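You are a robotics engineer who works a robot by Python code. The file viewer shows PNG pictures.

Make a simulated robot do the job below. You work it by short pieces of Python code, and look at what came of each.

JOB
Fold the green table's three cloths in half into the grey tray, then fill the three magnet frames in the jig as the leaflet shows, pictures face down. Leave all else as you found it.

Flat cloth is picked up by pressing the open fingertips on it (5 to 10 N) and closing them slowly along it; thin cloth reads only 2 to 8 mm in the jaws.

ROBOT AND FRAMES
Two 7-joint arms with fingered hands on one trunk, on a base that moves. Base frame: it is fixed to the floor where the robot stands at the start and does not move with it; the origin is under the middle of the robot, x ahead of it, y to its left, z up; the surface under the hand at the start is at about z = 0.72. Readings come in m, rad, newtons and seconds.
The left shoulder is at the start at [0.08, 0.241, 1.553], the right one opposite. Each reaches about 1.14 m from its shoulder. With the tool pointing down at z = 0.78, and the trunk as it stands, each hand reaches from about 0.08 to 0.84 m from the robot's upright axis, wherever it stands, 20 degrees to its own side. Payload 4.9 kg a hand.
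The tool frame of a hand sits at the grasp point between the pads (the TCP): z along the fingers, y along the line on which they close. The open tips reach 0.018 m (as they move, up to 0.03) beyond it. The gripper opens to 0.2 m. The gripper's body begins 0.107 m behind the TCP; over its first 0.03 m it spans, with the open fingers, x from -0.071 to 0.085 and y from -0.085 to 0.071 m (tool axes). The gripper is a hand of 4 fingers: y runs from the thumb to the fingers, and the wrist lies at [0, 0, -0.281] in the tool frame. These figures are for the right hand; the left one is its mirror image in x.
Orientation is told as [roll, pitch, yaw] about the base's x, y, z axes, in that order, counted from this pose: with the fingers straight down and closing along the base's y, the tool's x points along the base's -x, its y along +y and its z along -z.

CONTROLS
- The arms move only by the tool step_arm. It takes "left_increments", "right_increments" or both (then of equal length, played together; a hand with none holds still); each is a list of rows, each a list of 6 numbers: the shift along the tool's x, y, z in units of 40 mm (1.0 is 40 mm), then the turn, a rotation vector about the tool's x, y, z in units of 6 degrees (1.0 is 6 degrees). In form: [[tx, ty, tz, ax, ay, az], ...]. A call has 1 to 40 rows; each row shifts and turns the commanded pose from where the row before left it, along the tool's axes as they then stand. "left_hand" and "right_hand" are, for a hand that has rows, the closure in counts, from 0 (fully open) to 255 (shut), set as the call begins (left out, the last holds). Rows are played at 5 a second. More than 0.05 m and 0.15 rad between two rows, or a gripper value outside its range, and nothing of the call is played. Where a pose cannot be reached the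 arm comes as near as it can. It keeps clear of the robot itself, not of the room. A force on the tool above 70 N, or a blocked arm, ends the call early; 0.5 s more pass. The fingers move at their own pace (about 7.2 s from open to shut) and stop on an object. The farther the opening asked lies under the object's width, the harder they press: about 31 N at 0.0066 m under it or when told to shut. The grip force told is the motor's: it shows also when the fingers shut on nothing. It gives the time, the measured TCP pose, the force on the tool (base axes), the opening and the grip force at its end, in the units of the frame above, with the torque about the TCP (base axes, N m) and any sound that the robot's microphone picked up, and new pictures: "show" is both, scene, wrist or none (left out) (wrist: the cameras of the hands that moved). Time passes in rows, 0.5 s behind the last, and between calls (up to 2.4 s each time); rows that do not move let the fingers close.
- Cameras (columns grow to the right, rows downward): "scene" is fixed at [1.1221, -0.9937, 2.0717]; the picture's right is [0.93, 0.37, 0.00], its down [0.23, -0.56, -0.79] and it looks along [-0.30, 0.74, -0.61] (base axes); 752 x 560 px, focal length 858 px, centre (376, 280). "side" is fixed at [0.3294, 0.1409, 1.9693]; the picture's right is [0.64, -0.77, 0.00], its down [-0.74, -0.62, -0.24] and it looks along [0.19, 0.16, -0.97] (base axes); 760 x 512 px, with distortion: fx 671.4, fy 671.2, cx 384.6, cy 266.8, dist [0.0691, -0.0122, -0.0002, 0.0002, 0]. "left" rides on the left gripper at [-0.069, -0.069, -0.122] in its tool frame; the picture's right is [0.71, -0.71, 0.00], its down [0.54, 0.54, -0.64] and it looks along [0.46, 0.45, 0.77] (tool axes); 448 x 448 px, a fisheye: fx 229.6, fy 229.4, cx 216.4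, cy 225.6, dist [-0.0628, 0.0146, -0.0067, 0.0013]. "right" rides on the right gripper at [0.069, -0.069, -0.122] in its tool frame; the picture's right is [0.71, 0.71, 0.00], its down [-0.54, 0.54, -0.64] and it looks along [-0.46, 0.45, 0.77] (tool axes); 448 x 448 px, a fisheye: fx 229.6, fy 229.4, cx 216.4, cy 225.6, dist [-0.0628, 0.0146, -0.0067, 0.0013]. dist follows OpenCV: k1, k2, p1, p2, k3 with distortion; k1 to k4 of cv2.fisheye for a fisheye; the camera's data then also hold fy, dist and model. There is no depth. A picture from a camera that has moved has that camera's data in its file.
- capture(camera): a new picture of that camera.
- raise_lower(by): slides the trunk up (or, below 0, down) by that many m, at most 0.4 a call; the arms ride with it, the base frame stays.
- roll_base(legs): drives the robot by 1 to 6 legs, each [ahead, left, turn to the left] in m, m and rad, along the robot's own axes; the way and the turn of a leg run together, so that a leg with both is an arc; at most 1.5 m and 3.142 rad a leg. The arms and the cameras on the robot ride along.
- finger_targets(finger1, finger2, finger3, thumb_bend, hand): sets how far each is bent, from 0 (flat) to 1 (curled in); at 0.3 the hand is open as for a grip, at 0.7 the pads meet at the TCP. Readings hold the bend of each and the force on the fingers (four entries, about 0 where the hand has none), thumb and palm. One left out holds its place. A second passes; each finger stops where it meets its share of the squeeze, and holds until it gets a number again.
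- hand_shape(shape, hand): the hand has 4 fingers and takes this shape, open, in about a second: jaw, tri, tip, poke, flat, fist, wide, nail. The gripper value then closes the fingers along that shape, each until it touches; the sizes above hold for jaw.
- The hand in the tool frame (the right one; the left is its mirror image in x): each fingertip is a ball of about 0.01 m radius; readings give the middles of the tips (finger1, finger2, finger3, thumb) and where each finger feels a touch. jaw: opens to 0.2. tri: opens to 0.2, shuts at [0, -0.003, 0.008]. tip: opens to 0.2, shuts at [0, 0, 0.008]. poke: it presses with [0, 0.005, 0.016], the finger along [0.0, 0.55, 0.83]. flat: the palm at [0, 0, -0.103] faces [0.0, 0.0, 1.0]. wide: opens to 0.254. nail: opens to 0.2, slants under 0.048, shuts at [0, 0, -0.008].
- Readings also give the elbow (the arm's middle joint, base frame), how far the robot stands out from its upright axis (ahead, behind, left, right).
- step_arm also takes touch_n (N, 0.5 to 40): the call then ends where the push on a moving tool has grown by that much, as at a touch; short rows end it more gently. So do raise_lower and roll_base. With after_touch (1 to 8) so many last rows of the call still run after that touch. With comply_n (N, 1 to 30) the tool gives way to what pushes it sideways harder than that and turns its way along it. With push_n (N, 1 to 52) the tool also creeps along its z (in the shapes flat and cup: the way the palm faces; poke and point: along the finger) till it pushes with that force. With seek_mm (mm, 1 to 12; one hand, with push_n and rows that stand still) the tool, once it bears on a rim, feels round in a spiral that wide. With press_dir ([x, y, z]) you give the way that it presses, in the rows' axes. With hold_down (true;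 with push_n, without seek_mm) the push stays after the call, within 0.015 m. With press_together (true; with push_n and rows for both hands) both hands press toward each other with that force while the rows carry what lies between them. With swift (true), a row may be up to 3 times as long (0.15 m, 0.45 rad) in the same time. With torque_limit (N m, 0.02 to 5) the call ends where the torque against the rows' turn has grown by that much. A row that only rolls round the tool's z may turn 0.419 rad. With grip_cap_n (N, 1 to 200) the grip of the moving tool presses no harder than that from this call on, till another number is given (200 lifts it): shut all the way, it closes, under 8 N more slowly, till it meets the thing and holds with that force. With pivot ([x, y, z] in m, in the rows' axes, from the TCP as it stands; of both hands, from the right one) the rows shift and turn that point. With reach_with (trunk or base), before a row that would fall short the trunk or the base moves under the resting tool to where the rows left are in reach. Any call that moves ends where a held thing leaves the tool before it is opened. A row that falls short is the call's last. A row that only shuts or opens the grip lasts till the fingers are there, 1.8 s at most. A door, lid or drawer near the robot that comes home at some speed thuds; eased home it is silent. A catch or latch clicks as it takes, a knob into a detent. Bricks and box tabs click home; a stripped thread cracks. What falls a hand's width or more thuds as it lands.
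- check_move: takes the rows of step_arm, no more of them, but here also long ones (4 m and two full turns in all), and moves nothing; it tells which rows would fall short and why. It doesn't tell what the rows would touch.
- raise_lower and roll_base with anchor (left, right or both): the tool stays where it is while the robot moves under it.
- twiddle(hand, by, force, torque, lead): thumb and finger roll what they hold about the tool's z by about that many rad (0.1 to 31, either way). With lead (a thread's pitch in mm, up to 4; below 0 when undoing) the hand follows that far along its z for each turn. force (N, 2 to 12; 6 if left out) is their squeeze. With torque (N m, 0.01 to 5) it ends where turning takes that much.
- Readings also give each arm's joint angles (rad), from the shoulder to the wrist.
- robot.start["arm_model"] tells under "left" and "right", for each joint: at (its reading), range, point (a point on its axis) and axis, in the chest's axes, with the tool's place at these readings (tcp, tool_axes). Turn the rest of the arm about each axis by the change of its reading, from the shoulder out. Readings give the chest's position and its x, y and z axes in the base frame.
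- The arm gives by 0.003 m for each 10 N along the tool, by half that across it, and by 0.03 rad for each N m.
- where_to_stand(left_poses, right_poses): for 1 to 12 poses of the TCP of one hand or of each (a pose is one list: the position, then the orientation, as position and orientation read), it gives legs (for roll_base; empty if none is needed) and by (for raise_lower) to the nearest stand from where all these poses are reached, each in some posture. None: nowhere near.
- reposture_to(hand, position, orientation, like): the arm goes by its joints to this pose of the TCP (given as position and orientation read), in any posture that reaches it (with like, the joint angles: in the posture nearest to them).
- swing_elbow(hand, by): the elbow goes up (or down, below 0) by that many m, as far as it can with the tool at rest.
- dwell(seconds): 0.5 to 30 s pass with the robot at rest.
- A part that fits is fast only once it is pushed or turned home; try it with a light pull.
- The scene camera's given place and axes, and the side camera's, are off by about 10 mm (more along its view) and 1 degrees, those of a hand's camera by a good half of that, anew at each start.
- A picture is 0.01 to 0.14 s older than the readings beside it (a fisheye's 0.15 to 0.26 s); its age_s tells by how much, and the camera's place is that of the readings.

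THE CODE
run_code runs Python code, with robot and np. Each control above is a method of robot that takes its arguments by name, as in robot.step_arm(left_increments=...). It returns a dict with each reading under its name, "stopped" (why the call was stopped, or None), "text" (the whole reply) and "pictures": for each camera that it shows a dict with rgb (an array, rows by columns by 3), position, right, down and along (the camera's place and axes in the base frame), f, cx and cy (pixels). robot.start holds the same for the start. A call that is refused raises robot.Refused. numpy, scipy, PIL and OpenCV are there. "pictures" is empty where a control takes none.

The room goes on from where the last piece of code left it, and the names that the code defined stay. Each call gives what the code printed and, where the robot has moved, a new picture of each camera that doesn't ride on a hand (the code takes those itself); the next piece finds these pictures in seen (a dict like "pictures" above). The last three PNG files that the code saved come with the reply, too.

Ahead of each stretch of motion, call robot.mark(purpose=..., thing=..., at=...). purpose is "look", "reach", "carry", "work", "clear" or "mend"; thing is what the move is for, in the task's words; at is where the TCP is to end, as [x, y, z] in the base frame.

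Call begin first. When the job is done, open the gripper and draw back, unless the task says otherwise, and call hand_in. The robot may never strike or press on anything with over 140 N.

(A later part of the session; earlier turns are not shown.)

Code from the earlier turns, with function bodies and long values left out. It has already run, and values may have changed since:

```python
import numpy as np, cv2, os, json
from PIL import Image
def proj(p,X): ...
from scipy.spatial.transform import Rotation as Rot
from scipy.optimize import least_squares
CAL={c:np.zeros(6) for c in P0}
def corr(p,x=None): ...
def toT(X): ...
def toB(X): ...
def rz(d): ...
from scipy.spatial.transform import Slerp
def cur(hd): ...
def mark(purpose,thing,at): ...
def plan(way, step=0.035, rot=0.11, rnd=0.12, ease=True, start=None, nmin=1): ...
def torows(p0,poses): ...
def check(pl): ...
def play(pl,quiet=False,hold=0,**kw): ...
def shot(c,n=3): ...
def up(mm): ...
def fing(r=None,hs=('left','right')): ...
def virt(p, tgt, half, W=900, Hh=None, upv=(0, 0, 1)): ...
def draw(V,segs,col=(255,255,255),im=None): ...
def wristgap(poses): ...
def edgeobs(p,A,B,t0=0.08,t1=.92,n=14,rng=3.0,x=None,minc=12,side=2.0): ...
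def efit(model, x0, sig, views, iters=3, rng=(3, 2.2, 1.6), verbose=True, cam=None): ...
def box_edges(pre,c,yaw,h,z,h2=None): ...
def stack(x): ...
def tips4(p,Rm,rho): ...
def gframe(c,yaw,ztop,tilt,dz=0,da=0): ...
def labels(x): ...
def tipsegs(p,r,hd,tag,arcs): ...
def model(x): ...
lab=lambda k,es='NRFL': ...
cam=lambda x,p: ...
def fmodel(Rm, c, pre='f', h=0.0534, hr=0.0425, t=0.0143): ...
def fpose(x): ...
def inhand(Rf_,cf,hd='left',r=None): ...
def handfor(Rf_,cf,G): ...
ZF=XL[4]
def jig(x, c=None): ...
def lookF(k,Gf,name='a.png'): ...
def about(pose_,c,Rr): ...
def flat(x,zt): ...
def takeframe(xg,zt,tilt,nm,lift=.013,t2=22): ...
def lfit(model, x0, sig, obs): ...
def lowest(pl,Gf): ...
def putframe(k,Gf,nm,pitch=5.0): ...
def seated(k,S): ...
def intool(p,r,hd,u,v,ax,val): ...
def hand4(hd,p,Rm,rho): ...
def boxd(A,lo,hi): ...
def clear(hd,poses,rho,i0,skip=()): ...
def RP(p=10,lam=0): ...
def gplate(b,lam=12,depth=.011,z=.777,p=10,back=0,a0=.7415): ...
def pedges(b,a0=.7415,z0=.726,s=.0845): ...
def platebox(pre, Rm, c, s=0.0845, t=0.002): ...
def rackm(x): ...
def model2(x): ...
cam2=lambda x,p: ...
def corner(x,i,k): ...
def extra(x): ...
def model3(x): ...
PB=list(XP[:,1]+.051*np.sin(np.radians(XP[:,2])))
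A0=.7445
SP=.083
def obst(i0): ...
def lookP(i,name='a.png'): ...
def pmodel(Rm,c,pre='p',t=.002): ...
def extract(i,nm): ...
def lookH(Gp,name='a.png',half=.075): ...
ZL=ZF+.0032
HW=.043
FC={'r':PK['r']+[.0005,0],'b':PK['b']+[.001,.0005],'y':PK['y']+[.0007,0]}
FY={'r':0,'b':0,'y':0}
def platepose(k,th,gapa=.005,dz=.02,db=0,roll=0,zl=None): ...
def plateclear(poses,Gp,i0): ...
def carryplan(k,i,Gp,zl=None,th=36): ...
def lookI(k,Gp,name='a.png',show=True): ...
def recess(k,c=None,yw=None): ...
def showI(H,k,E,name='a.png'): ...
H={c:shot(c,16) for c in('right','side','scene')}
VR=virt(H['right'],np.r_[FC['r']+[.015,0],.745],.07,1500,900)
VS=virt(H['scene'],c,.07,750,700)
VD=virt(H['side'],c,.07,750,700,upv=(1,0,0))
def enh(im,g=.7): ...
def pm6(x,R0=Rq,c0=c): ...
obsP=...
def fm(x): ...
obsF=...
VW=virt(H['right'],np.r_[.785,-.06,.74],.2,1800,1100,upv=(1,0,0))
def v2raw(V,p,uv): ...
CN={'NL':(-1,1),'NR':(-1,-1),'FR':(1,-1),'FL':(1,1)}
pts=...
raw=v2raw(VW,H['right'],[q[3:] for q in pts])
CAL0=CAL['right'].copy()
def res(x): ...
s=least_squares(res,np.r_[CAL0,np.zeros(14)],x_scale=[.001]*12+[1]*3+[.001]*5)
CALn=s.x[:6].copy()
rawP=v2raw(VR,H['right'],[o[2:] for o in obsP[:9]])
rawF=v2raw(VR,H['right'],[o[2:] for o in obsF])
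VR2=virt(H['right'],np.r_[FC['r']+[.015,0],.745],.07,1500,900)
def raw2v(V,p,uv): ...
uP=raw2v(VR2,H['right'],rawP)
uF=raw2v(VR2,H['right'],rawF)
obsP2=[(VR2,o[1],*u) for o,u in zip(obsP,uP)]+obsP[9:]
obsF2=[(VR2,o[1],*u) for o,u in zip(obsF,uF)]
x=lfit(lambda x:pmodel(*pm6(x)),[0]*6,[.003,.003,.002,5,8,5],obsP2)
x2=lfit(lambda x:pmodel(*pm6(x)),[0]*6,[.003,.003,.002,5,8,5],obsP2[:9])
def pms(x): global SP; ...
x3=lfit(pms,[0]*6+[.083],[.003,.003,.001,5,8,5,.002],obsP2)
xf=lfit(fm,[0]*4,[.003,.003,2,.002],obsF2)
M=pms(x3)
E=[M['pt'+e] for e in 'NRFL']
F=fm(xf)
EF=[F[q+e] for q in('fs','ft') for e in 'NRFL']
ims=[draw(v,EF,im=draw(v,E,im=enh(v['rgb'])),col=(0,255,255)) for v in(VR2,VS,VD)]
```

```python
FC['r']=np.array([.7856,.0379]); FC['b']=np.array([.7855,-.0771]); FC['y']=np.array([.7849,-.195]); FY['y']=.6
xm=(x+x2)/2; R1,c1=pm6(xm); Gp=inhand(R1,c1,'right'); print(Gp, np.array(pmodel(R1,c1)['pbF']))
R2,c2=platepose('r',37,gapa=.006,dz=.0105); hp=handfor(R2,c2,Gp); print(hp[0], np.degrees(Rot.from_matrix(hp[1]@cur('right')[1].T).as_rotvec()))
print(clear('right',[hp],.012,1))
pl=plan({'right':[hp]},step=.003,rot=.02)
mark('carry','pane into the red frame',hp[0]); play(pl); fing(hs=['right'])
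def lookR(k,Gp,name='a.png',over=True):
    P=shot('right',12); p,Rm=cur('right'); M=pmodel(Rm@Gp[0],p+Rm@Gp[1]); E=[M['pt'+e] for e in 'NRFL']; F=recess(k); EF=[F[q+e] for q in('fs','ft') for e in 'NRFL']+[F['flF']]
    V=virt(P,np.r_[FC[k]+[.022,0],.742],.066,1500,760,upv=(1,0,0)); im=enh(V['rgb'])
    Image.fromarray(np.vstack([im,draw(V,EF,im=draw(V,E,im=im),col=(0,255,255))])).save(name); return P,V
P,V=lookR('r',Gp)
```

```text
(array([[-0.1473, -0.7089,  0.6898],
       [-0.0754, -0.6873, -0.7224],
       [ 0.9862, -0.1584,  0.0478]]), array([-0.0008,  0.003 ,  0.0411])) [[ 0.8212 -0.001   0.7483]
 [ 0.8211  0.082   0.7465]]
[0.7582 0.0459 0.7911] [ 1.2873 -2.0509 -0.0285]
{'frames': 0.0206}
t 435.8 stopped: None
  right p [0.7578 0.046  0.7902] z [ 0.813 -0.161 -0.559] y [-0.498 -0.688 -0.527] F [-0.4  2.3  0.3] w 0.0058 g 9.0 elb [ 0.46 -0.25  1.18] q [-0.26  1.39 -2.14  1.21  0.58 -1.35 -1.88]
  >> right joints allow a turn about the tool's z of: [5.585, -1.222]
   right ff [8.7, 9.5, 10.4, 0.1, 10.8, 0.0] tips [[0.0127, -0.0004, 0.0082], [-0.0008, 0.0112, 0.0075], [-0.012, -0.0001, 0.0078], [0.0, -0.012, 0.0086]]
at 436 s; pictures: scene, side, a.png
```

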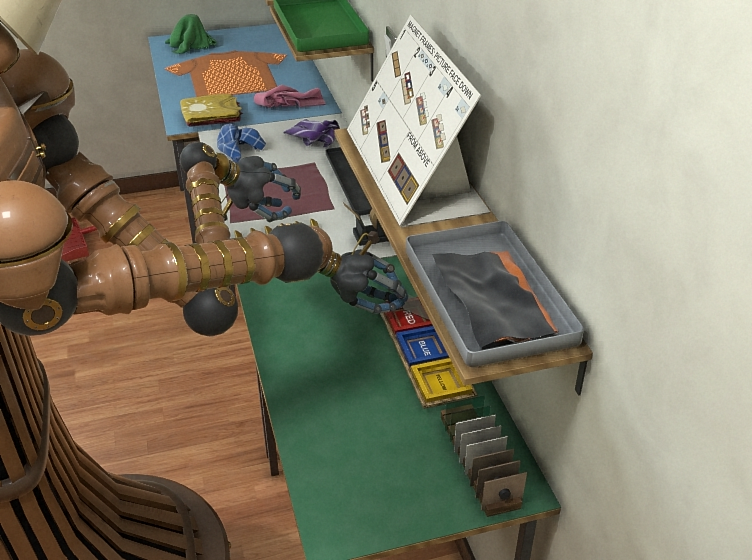

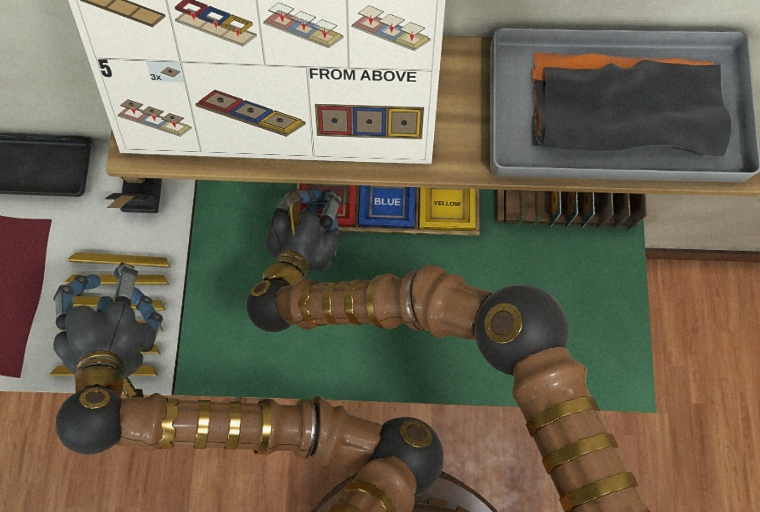

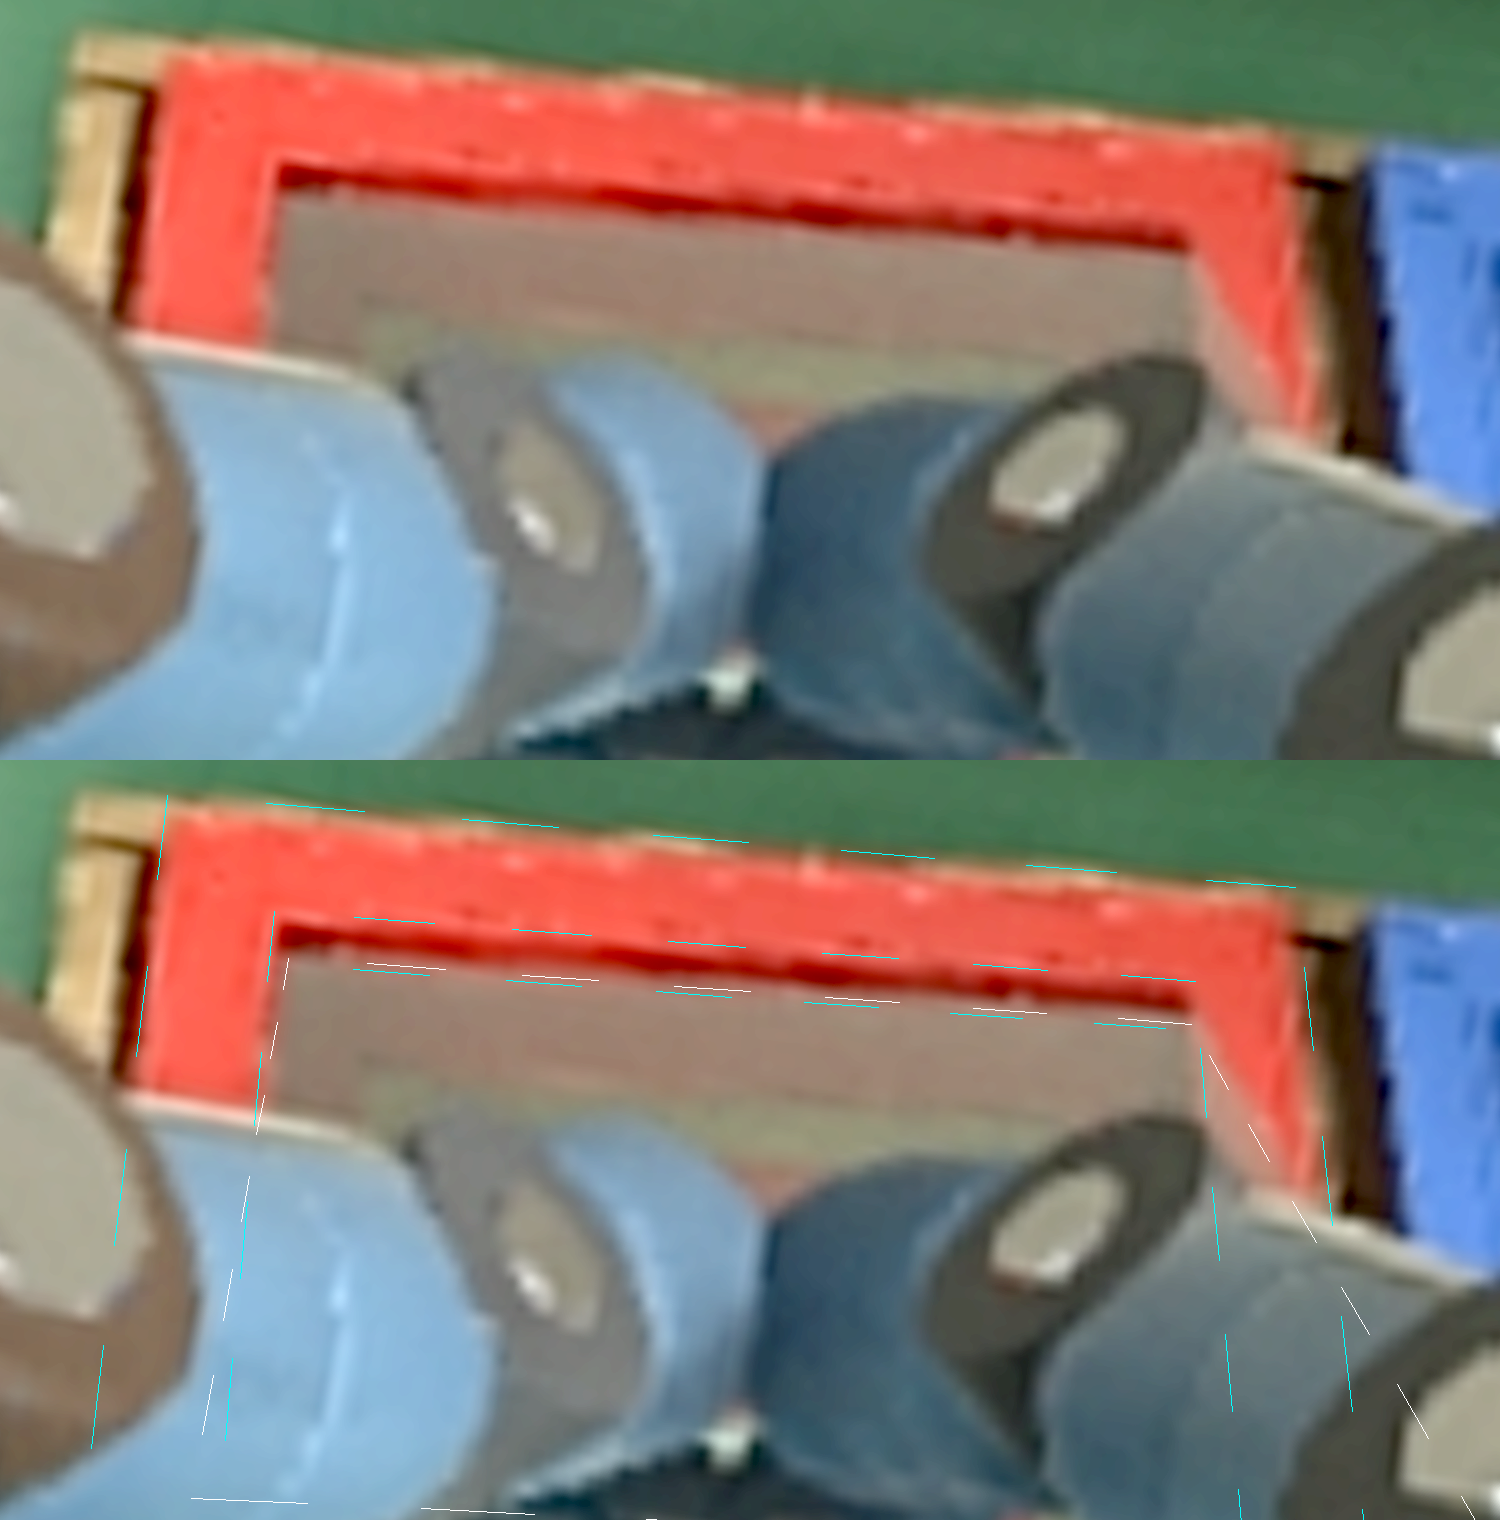

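```python
def seatplan(k,Gp,zl=None,th=35,db=0,gap=.0005,dz=.0008):
    way=[handfor(*platepose(k,th+1,gapa=.005,dz=.003,zl=zl,db=db),Gp),handfor(*platepose(k,th,gapa=gap,dz=dz,zl=zl,db=db),Gp)]
    return plan({'right':way},step=.0022,rot=.02,rnd=.06)
pl=seatplan('r',Gp); print(len(pl['right'][0]),clear('right',pl['right'][1],.012,1))
mark('carry','pane into the red frame',pl['right'][1][-1][0]); r=play(pl,hold=2,touch_n=8); fing(hs=['right'])
P,V=lookR('r',Gp)
```

```text
8 {'table': 0.0282, 'jig': 0.0182, 'frames': 0.008}
t 438.0 stopped: None
  right p [0.7621 0.0458 0.7796] z [ 0.837 -0.159 -0.523] y [-0.475 -0.686 -0.552] F [-1.5  1.5  0. ] w 0.0059 g 9.1 elb [ 0.46 -0.24  1.17] q [-0.27  1.36 -2.16  1.17  0.54 -1.34 -1.84]
  >> right joints allow a turn about the tool's z of: [5.585, -1.396]
   right ff [9.0, 9.8, 10.7, 0.0, 11.3, 0.0] tips [[0.0127, -0.0004, 0.0082], [-0.0008, 0.0112, 0.0075], [-0.012, -0.0001, 0.0078], [0.0, -0.012, 0.0086]]
at 438 s; pictures: scene, side, a.png
```

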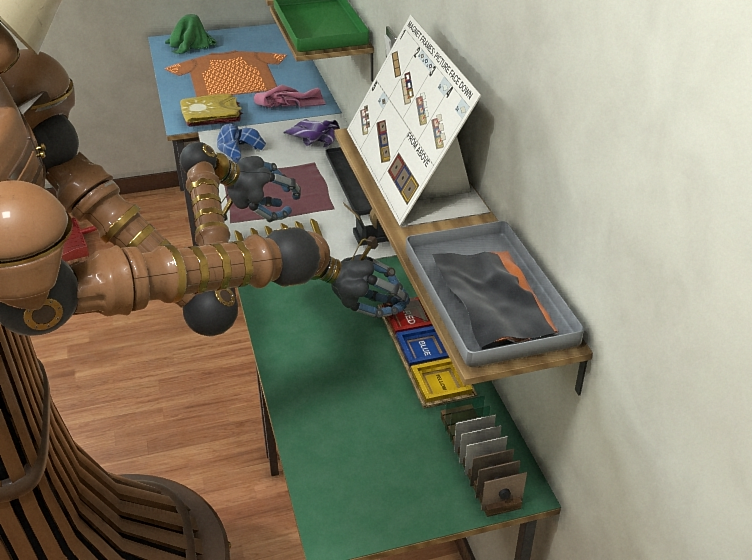

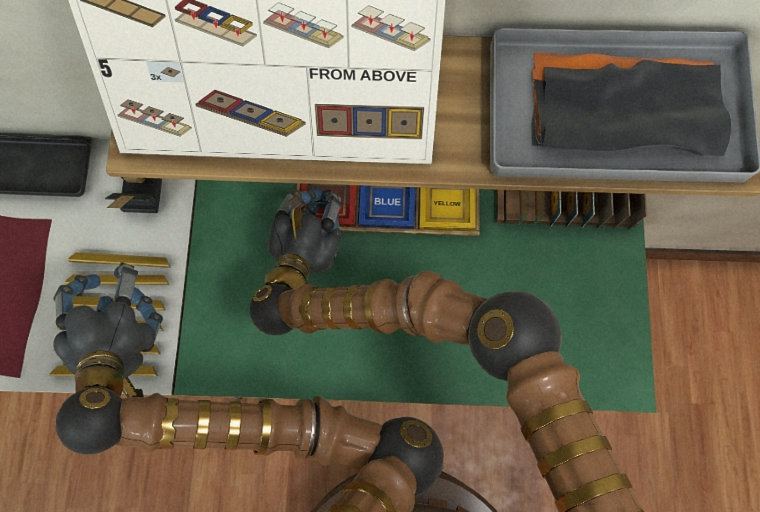

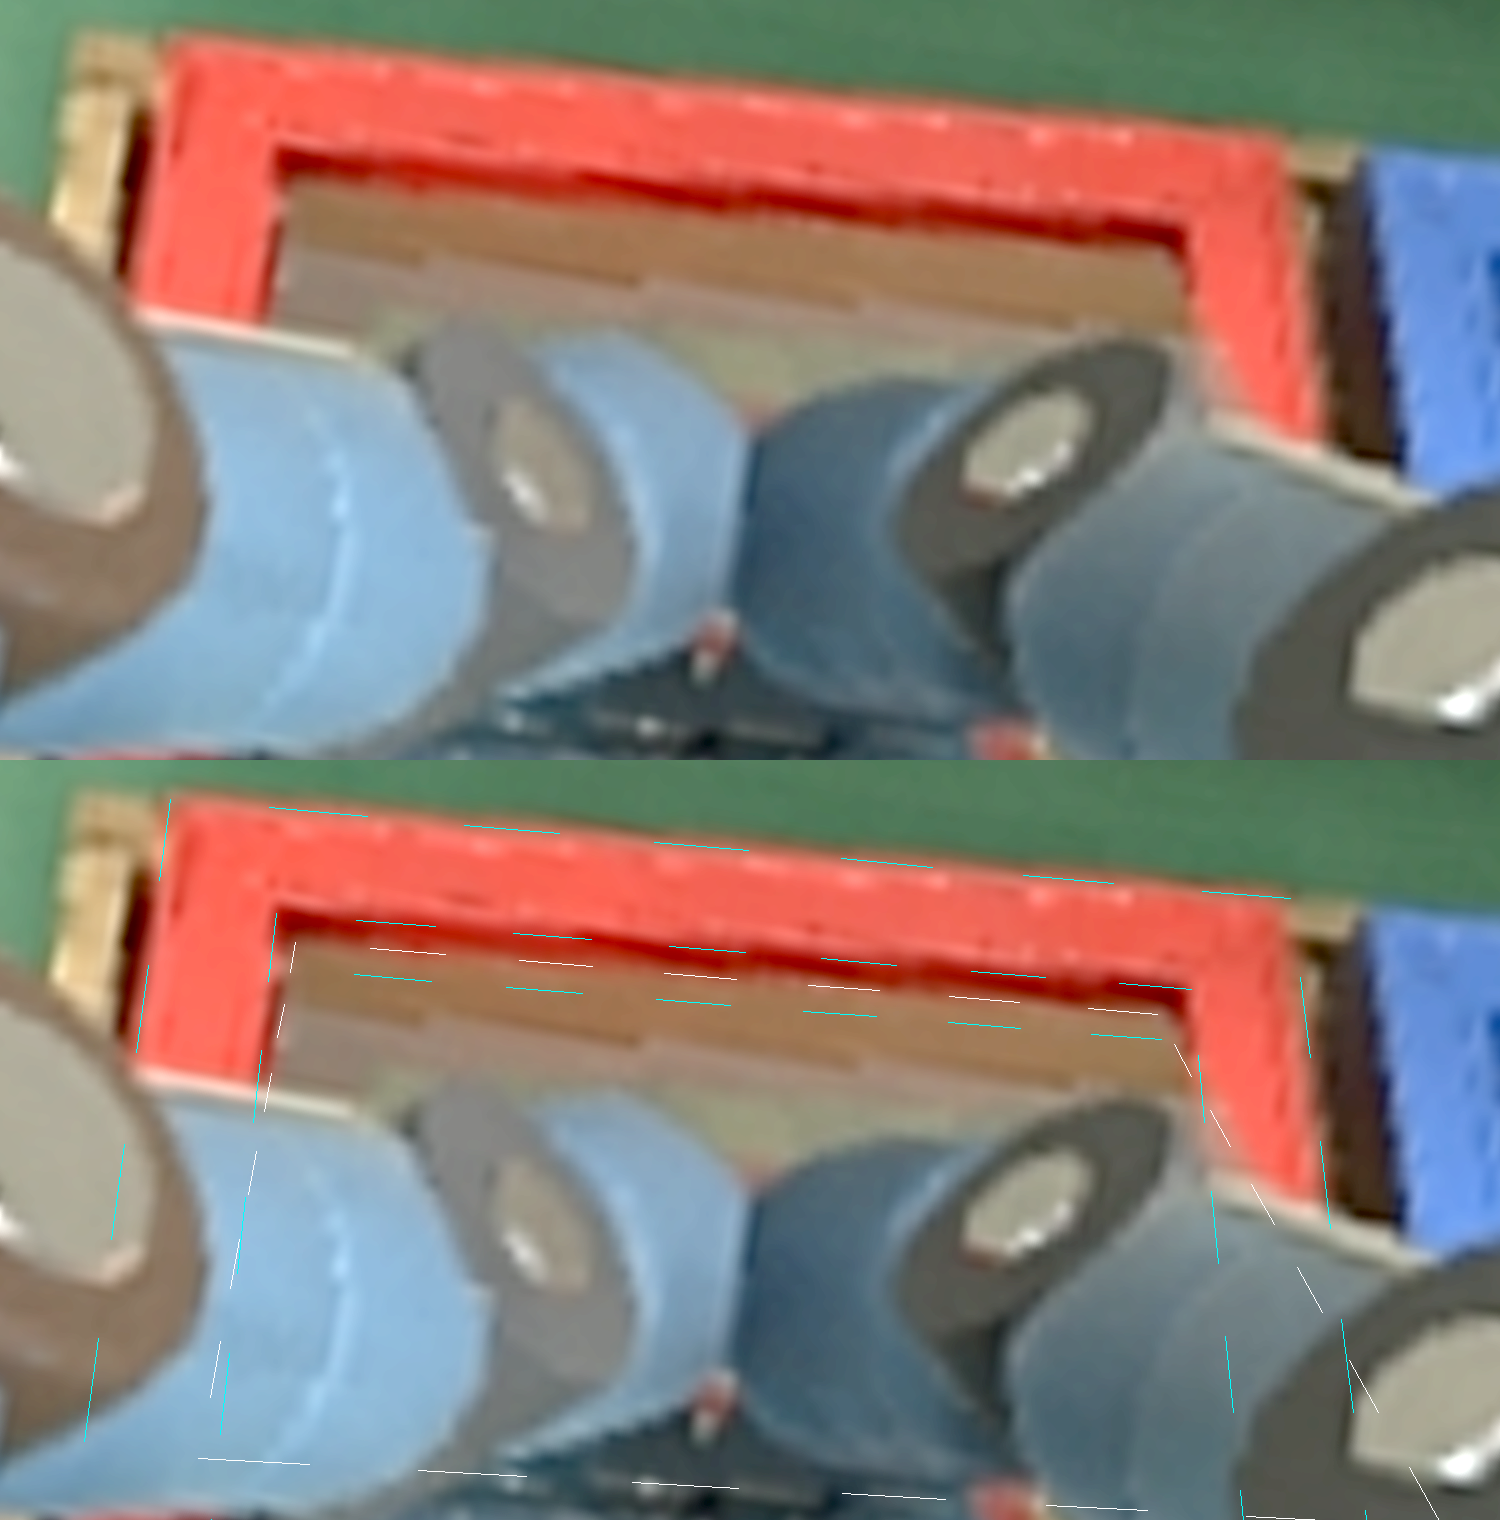

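```python
def releaseplan(back1=.014,back2=.017,down=.004,n1=12,n2=5,rate=.0139,rho0=.012,rho1=.045,up2=0):
    p0,Rm=cur('right'); nh=Rm@np.array([1,-1,0])/2**.5; poses=[]; rhos=[]
    for j in range(1,n1+n2+1):
        rho=min(rho1,rho0+rate*.2*j)
        s1=np.clip((j-1.5)/(n1-1.5),0,1); s2=np.clip((j-n1)/n2,0,1); s2=np.interp(s2,[0,.2,.8,1],[0,.16,.88,1])
        L=np.array([-back1*s1-back2*s2,0,0])-nh*down*min(1,j/2.5)*np.array([0,0,1])/nh[2]+[0,0,up2*s2]
        poses.append((p0+L+nh*.707*(rho-rho0),Rm)); rhos.append(rho)
    return {'right':(torows((p0,Rm),poses),poses)},np.array(rhos)
pl,rhos=releaseplan(); print(clear('right',pl['right'][1],rhos,1), wristgap(pl['right'][1]).min())
for (p,Rm),rho in list(zip(pl['right'][1],rhos))[::3]: print(p.round(4),tips4(p,Rm,rho)[1:3].round(4).tolist())
print(np.array(pl['right'][0]).round(3)[:4])
```

```text
{'table': 0.0255, 'jig': 0.0155, 'frames': 0.0053} 0.174
[0.7631 0.0458 0.7797] [[0.7628, 0.0344, 0.7673], [0.7658, 0.055, 0.7659]]
[0.7629 0.0457 0.7823] [[0.7586, 0.0285, 0.7653], [0.7633, 0.0608, 0.7631]]
[0.762  0.0456 0.7873] [[0.7538, 0.0227, 0.7657], [0.7602, 0.0666, 0.7627]]
[0.7611 0.0455 0.7923] [[0.7489, 0.0169, 0.7662], [0.757, 0.0725, 0.7623]]
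[0.7577 0.0454 0.7954] [[0.743, 0.0133, 0.7664], [0.7522, 0.0761, 0.762]]
[0.7454 0.0454 0.7954] [[0.7308, 0.0133, 0.7664], [0.7399, 0.0761, 0.762]]
[[ 0.009 -0.013  0.021  0.     0.     0.   ]
 [ 0.004 -0.005  0.007  0.     0.     0.   ]
 [ 0.013 -0.008 -0.017  0.     0.     0.   ]
 [ 0.026 -0.019 -0.028  0.     0.     0.   ]]
at 438 s; pictures: none, as the robot has not moved
```

```python
def releaseplan(back1=.014,back2=.017,down=.004,n1=11,n2=4,rate=.0139,rho0=.012,rho1=.042,up2=0):
    p0,R0=cur('right'); lat=R0@np.array([1,1,0])/2**.5; tgt=np.array([0,-1.,0]); ax=np.cross(lat,tgt); ax=ax/np.linalg.norm(ax)*np.arcsin(np.linalg.norm(ax))
    L0=p0+R0@np.array([-rho0/2,rho0/2,.008]); poses=[]; rhos=[]
    for j in range(1,n1+n2+1):
        rho=min(rho1,rho0+rate*.2*j); Rm=Rot.from_rotvec(ax*np.interp(j,[1,2,8,10],[0,.05,.92,1])).as_matrix()@R0
        s1=np.clip((j-1.5)/(n1-1.5),0,1); s2=np.clip((j-n1)/n2,0,1); s2=np.interp(s2,[0,.25,.75,1],[0,.2,.85,1])
        L=L0+np.array([-back1*s1-back2*s2,0,-down*min(1,j/3)+up2*s2])
        poses.append((L-Rm@np.array([-rho/2,rho/2,.008]),Rm)); rhos.append(rho)
    return {'right':(torows((p0,R0),poses),poses)},np.array(rhos)
pl,rhos=releaseplan(); print(clear('right',pl['right'][1],rhos,1), wristgap(pl['right'][1]).min())
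for (p,Rm),rho in list(zip(pl['right'][1],rhos))[::2]: print(p.round(4),tips4(p,Rm,rho)[1:3].round(4).tolist())
check(pl)
mark('clear','pane in the red frame',pl['right'][1][-1][0]); r=play(pl,right_hand=173); fing(hs=['right']); print(r['text'][-300:])
def lookD(k,name='a.png'):
    Hh={c:shot(c,10) for c in('right','side','scene')}; t=np.r_[FC[k],.735]
    vs=[virt(Hh['right'],t,.075,1000,1000,upv=(1,0,0)),virt(Hh['side'],t,.075,500,500,upv=(1,0,0)),virt(Hh['scene'],t,.08,500,500)]
    ims=[enh(v['rgb']) for v in vs]; Image.fromarray(np.hstack([ims[0],np.vstack(ims[1:])])).save(name); return Hh,vs
H,vs=lookD('r')
```

```text
{'table': 0.026, 'jig': 0.016, 'frames': 0.0058} 0.177
[0.7631 0.0458 0.7799] [[0.7628, 0.0344, 0.7676], [0.7658, 0.055, 0.7662]]
[0.763  0.0455 0.7806] [[0.7605, 0.0304, 0.765], [0.7638, 0.0589, 0.7634]]
[0.7621 0.0452 0.784 ] [[0.7578, 0.0264, 0.7649], [0.7605, 0.0629, 0.7636]]
[0.7612 0.0449 0.7873] [[0.7555, 0.0224, 0.7646], [0.7569, 0.0669, 0.7639]]
[0.7603 0.0447 0.7907] [[0.7531, 0.0185, 0.7643], [0.7534, 0.0708, 0.7641]]
[0.7592 0.0447 0.7936] [[0.7503, 0.015, 0.7642], [0.7503, 0.0744, 0.7642]]
[0.7503 0.0447 0.7936] [[0.7414, 0.015, 0.7642], [0.7414, 0.0744, 0.7642]]
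[0.7422 0.0447 0.7936] [[0.7333, 0.015, 0.7642], [0.7333, 0.0744, 0.7642]]
CHECK 15 every row is in reach
right fingertips at the last pose, as now bent (base frame): [[0.574, 0.49, 0.796], [0.567, 0.484, 0.782], [0.556, 0.498, 0.782], [0.563, 0.503, 0.796]]
t 441.3 stopped: None
  right p [0.7423 0.045  0.7933] z [ 0.849 -0.002 -0.529] y [-0.377 -0.704 -0.602] F [ 0.8  1.3 -0.7] w 0.0644 g 0.0 elb [ 0.48 -0.29  1.19] q [-0.17  1.42 -2.2   1.4   0.43 -1.29 -1.76]
  >> right joints allow a turn about the tool's z of: [5.934, -1.396]
   right ff [0.0, 0.0, 0.0, 0.1, 0.0, 0.0] tips [[0.0422, 0.0001, 0.0079], [0.0004, 0.0418, 0.0078], [-0.0413, 0.0005, 0.0084], [-0.0008, -0.0423, 0.0086]]
 about the tool's z of: [5.934, -1.396]
trunk travel left (down, up): [-0.303, 0.537]
robot x, y, heading: [0.0655, -0.1367, 0.651]
stands out: [0.81, 0.3, 0.56, 0.33]
chest position: [0.0703, -0.1309, 1.2847]
chest axes: [[0.7945, 0.6072, -0.0044], [-0.6072, 0.7945, -0.0011], [0.0029, 0.0035, 1.0]]
at 441 s; pictures: scene, side, a.png
```

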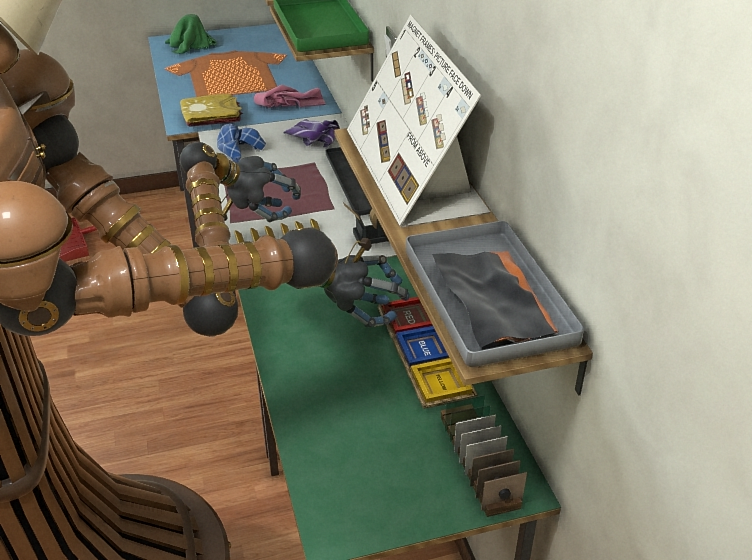

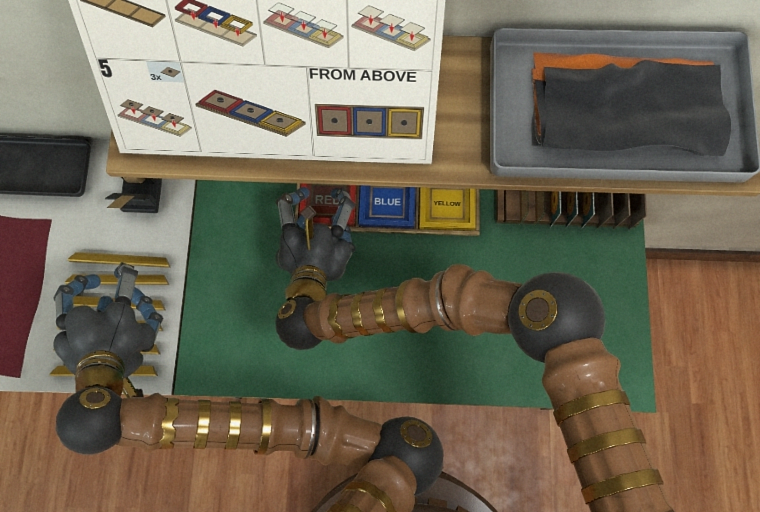

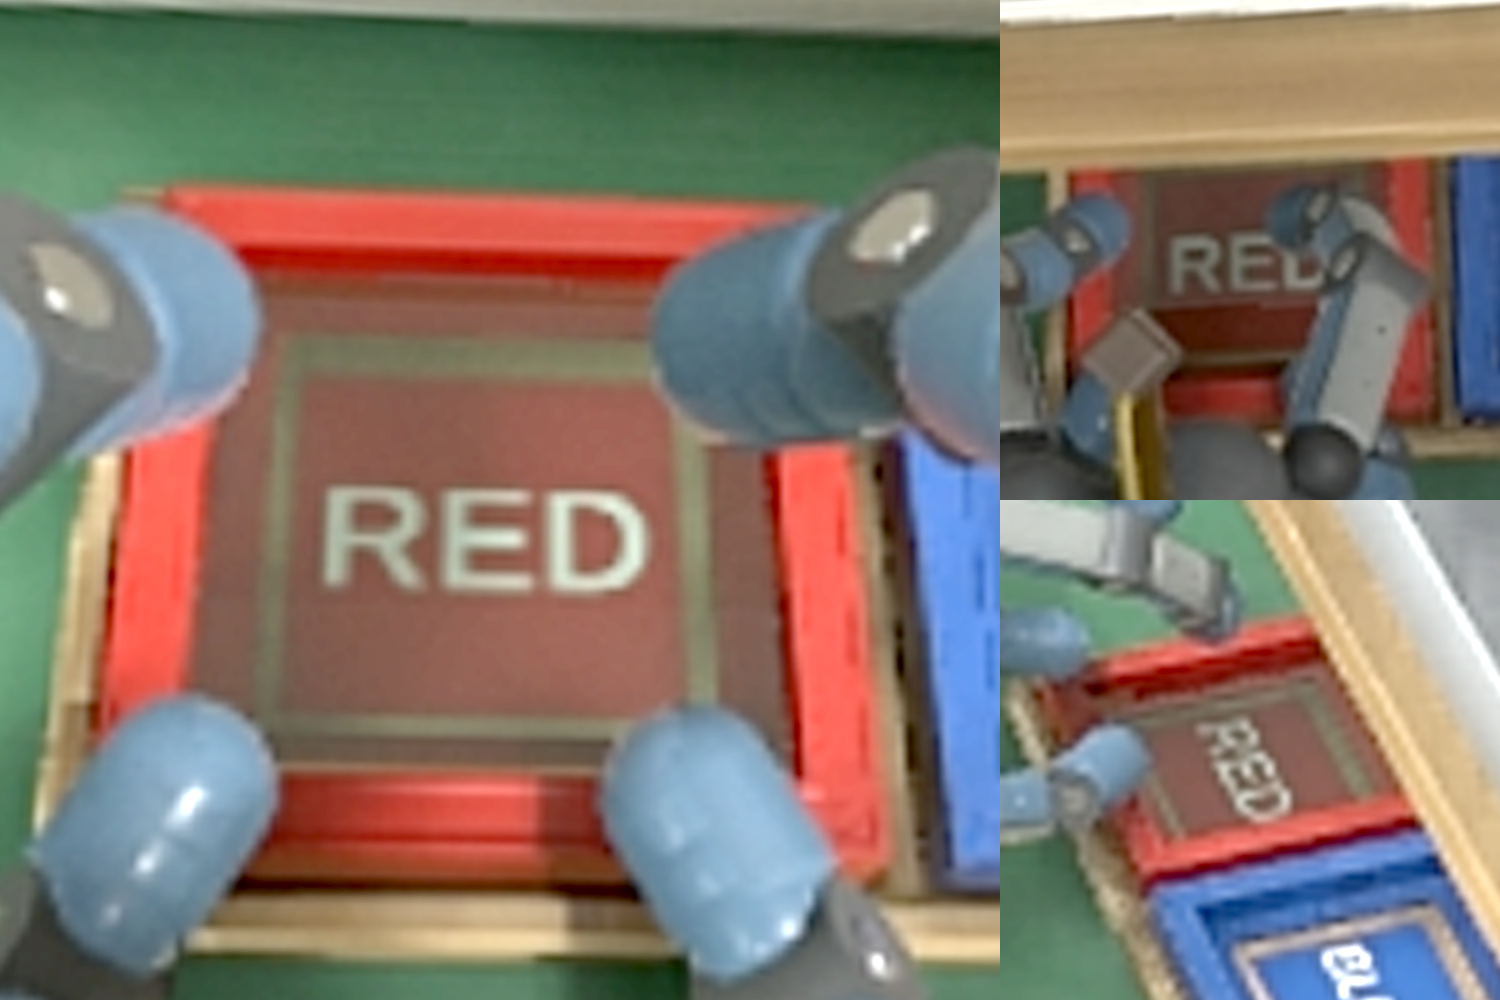

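```python
def hyp(k,Hh,zl=None,name='a.png',t=.002):
    zl=zl or ZL; tg=np.r_[FC[k],.735]
    flat=pmodel(rz(FY[k]),np.r_[FC[k],zl+t/2],t=t); th=np.degrees(np.arcsin((ZF+.0133-zl)/.083)); til=pmodel(*platepose(k,th,gapa=.0035,dz=0,zl=zl),t=t)
    vs=[virt(Hh['right'],tg,.062,900,900,upv=(1,0,0)),virt(Hh['scene'],tg,.075,900,900)]; rows=[]
    for v in vs:
        im=enh(v['rgb']); rows.append(np.hstack([im,draw(v,[til['pt'+e] for e in 'NRFL'],im=draw(v,[flat['pt'+e] for e in 'NRFL'],im=im,col=(0,255,255)),col=(255,255,0))]))
    Image.fromarray(np.vstack(rows)).save(name); return vs
vs=hyp('r',H)
```

```text
at 441 s; pictures: a.png
```

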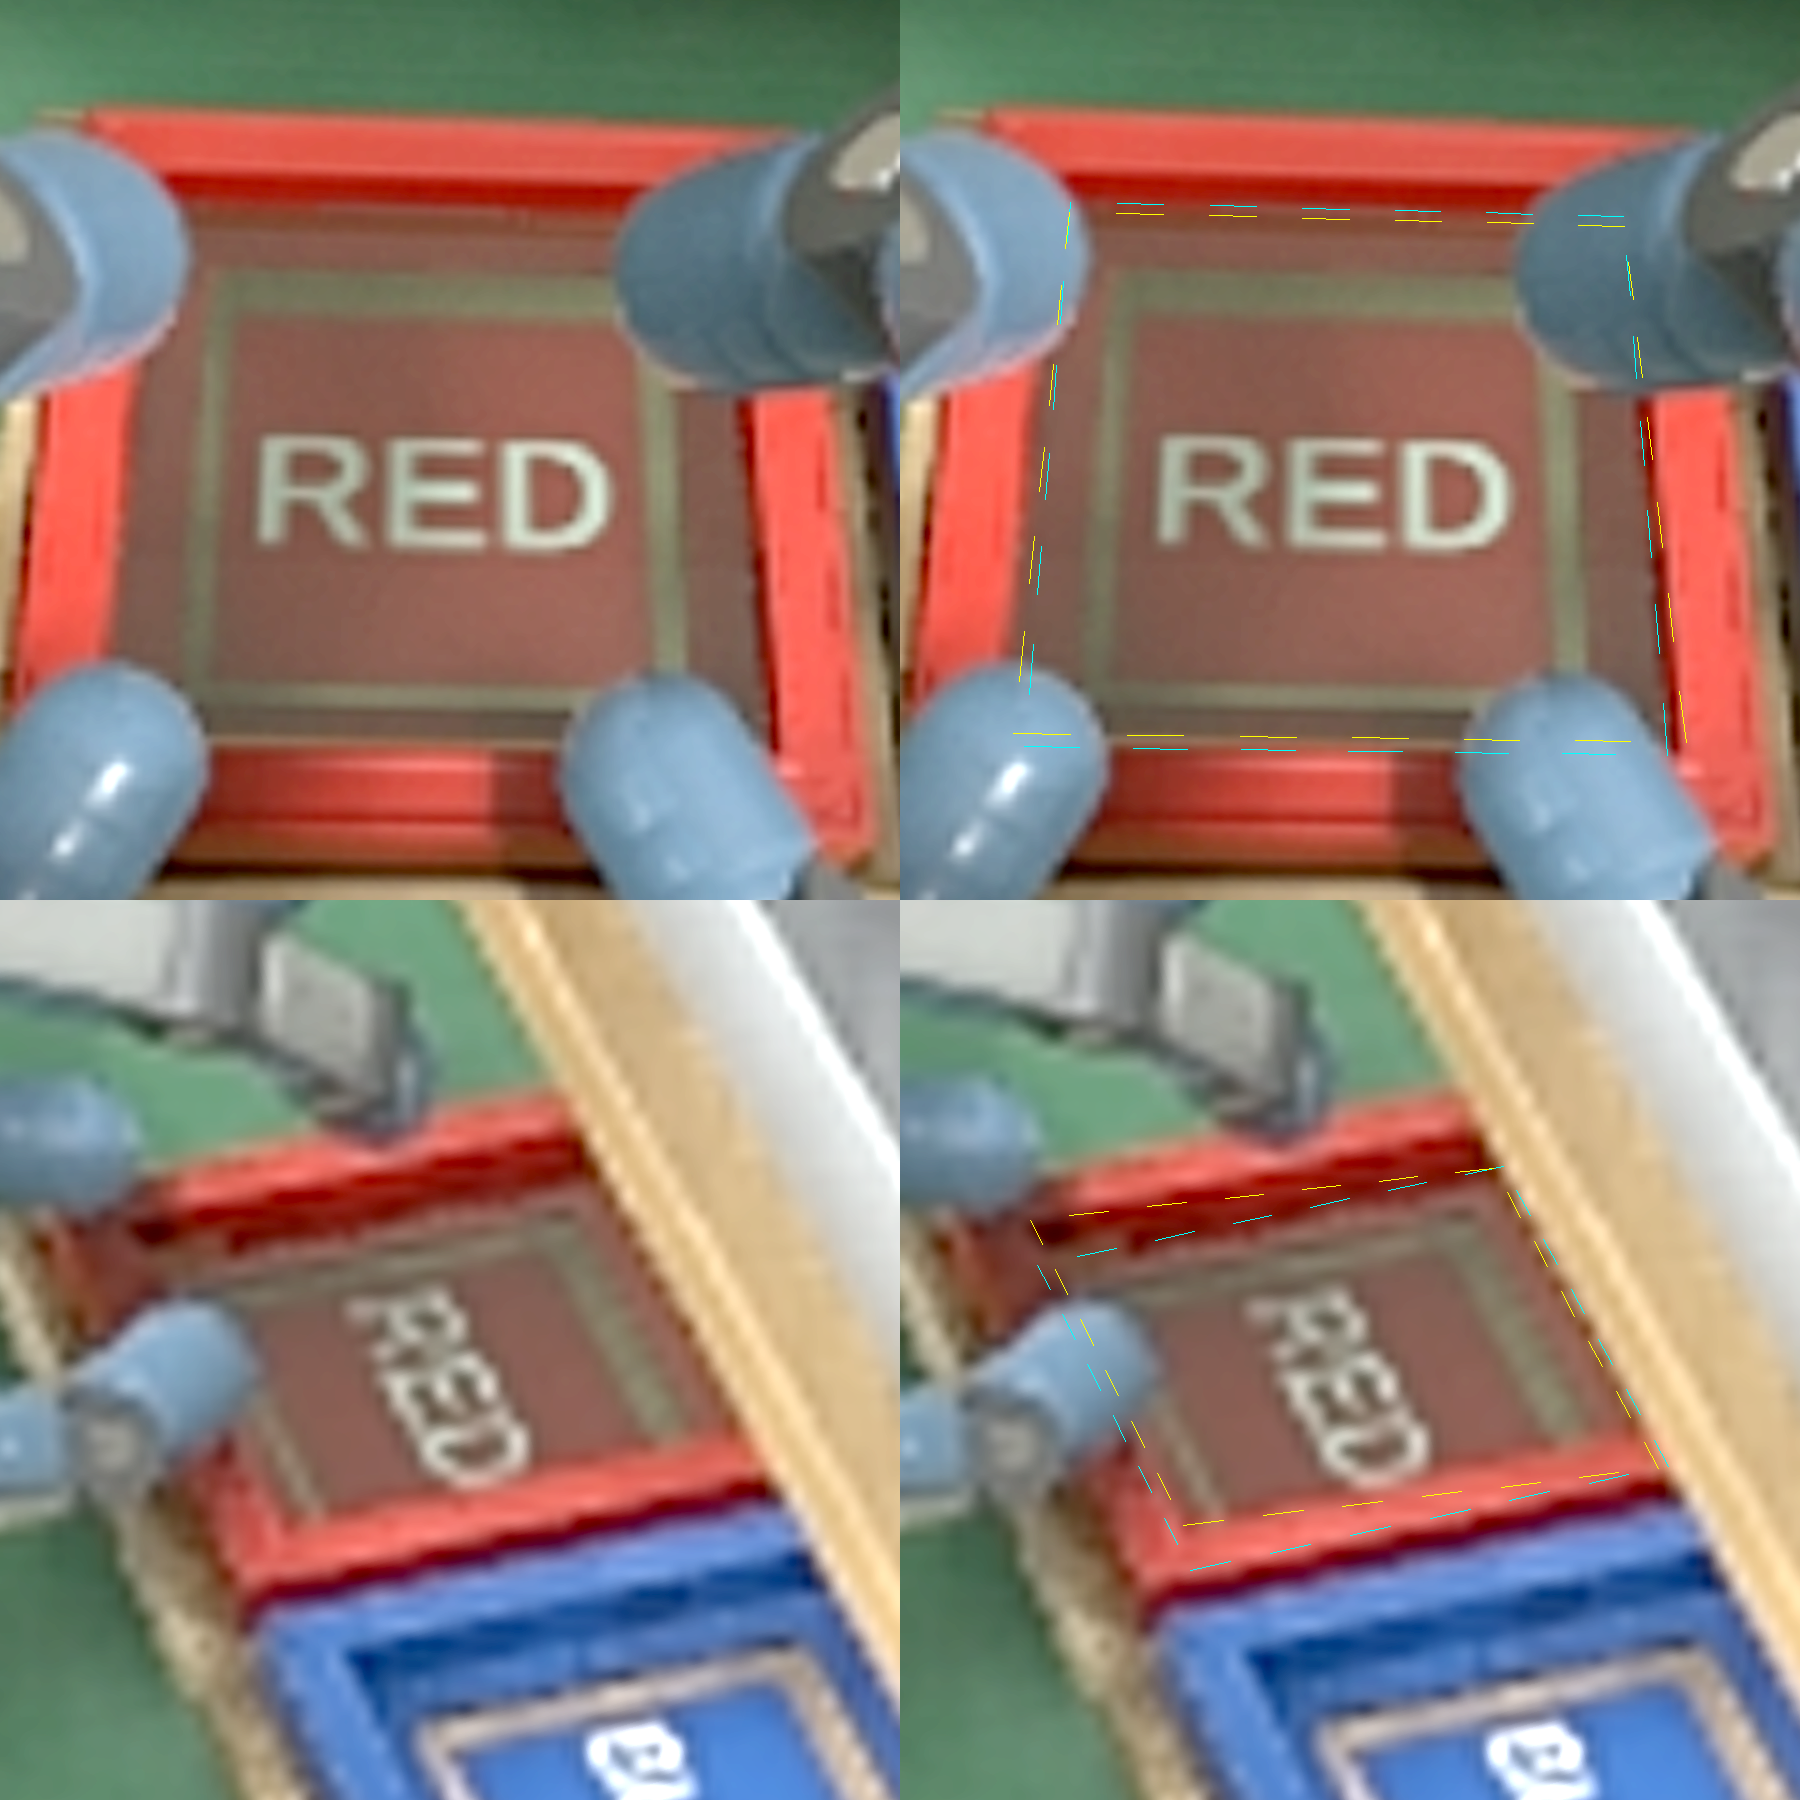

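```python
def reachplan(i,off=.028,db=.0005,lam=14,depth=.0105):
    p0,R0=cur('right'); g=gplate(PB[i]+db,lam=lam,depth=depth,a0=A0); pre=(g[0]+[-off,0,.002],g[1])
    sl=Slerp([0,1],Rot.from_matrix([R0,g[1]])); L_=pre[0][1]-p0[1]
    way=[(np.array([.728,p0[1]+L_*.3,.803]),sl(.35).as_matrix()),(np.array([.708,p0[1]+L_*.8,.792]),sl(.88).as_matrix()),pre]
    return plan({'right':way},step=.032,rot=.12,rnd=.15),g
pl,g=reachplan(1); n=len(pl['right'][0]); rho=np.maximum(.0206,.042-.0139*.2*np.arange(n))
print(n,clear('right',pl['right'][1],rho,1),wristgap(pl['right'][1]).min(),g[0]); check(pl);
```

```text
17 {'table': 0.0113, 'jig': 0.0218, 'frames': 0.0116, 'rack': 0.022, 'p1': 0.0069, 'p2': 0.0127} 0.193 [ 0.7474 -0.3315  0.7784]
CHECK 17 every row is in reach
right fingertips at the last pose, as now bent (base frame): [[0.787, 0.152, 0.75], [0.763, 0.207, 0.75], [0.773, 0.211, 0.809], [0.797, 0.156, 0.809]]
at 441 s; pictures: scene, side
```

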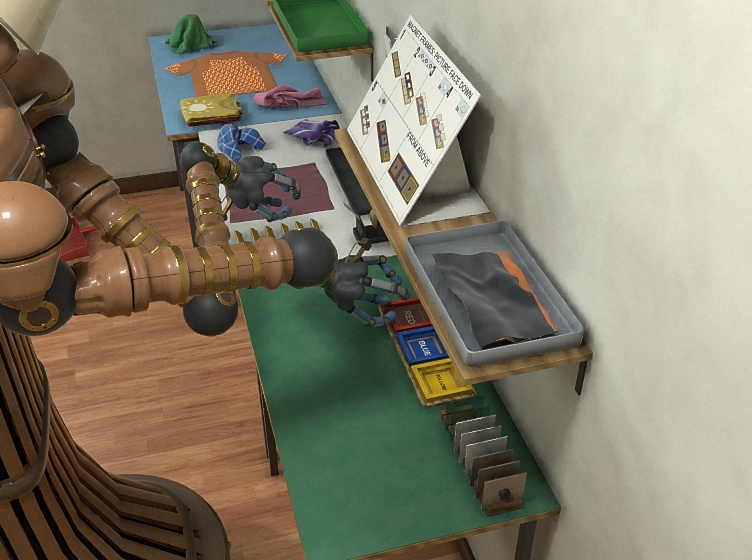

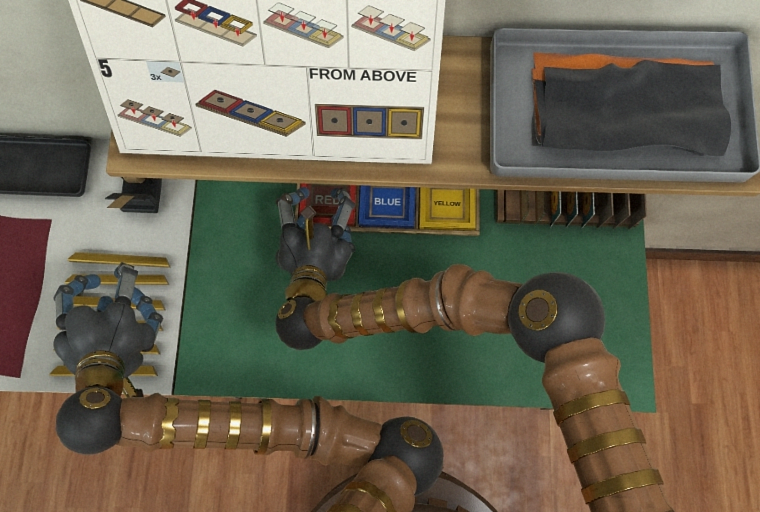

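```python
mark('reach','second pane',g[0]); r=play(pl,right_hand=228); fing(hs=['right'])
def lookP2(i,name='a.png'):
    Hh={c:shot(c,8) for c in('right','side')}
    V=virt(Hh['right'],(.765,PB[i]-.005,.772),.06,1000,900); im=enh(V['rgb'])
    E=[]
    for j in range(i,min(9,i+2)): E+=pedges(PB[j],A0,.7257,SP)
    V2=virt(Hh['side'],(.75,PB[i],.78),.05,600,900,upv=(1,0,0))
    Image.fromarray(np.hstack([draw(V,E,im=im,col=(255,255,0)),draw(V2,E,im=enh(V2['rgb']),col=(255,255,0))])).save(name); return Hh,V,V2
H,V,V2=lookP2(1)
```

```text
t 445.2 stopped: None
  right p [ 0.7206 -0.3337  0.7808] z [ 0.957 -0.231 -0.175] y [ 0.046  0.716 -0.696] F [-0.7  1.4 -2.8] w 0.0209 g 0.0 elb [ 0.37 -0.61  1.06] q [ 0.67  1.1  -2.28  1.74 -0.48 -1.57 -0.26]
  >> right joints allow a turn about the tool's z of: [4.014, -3.142]
   right ff [0.0, 0.1, 0.0, 0.0, 0.0, 0.0] tips [[0.0196, 0.0009, 0.0075], [-0.0005, 0.02, 0.0075], [-0.0199, -0.0005, 0.0083], [-0.0007, -0.0205, 0.0072]]
at 445 s; pictures: scene, side, a.png
```

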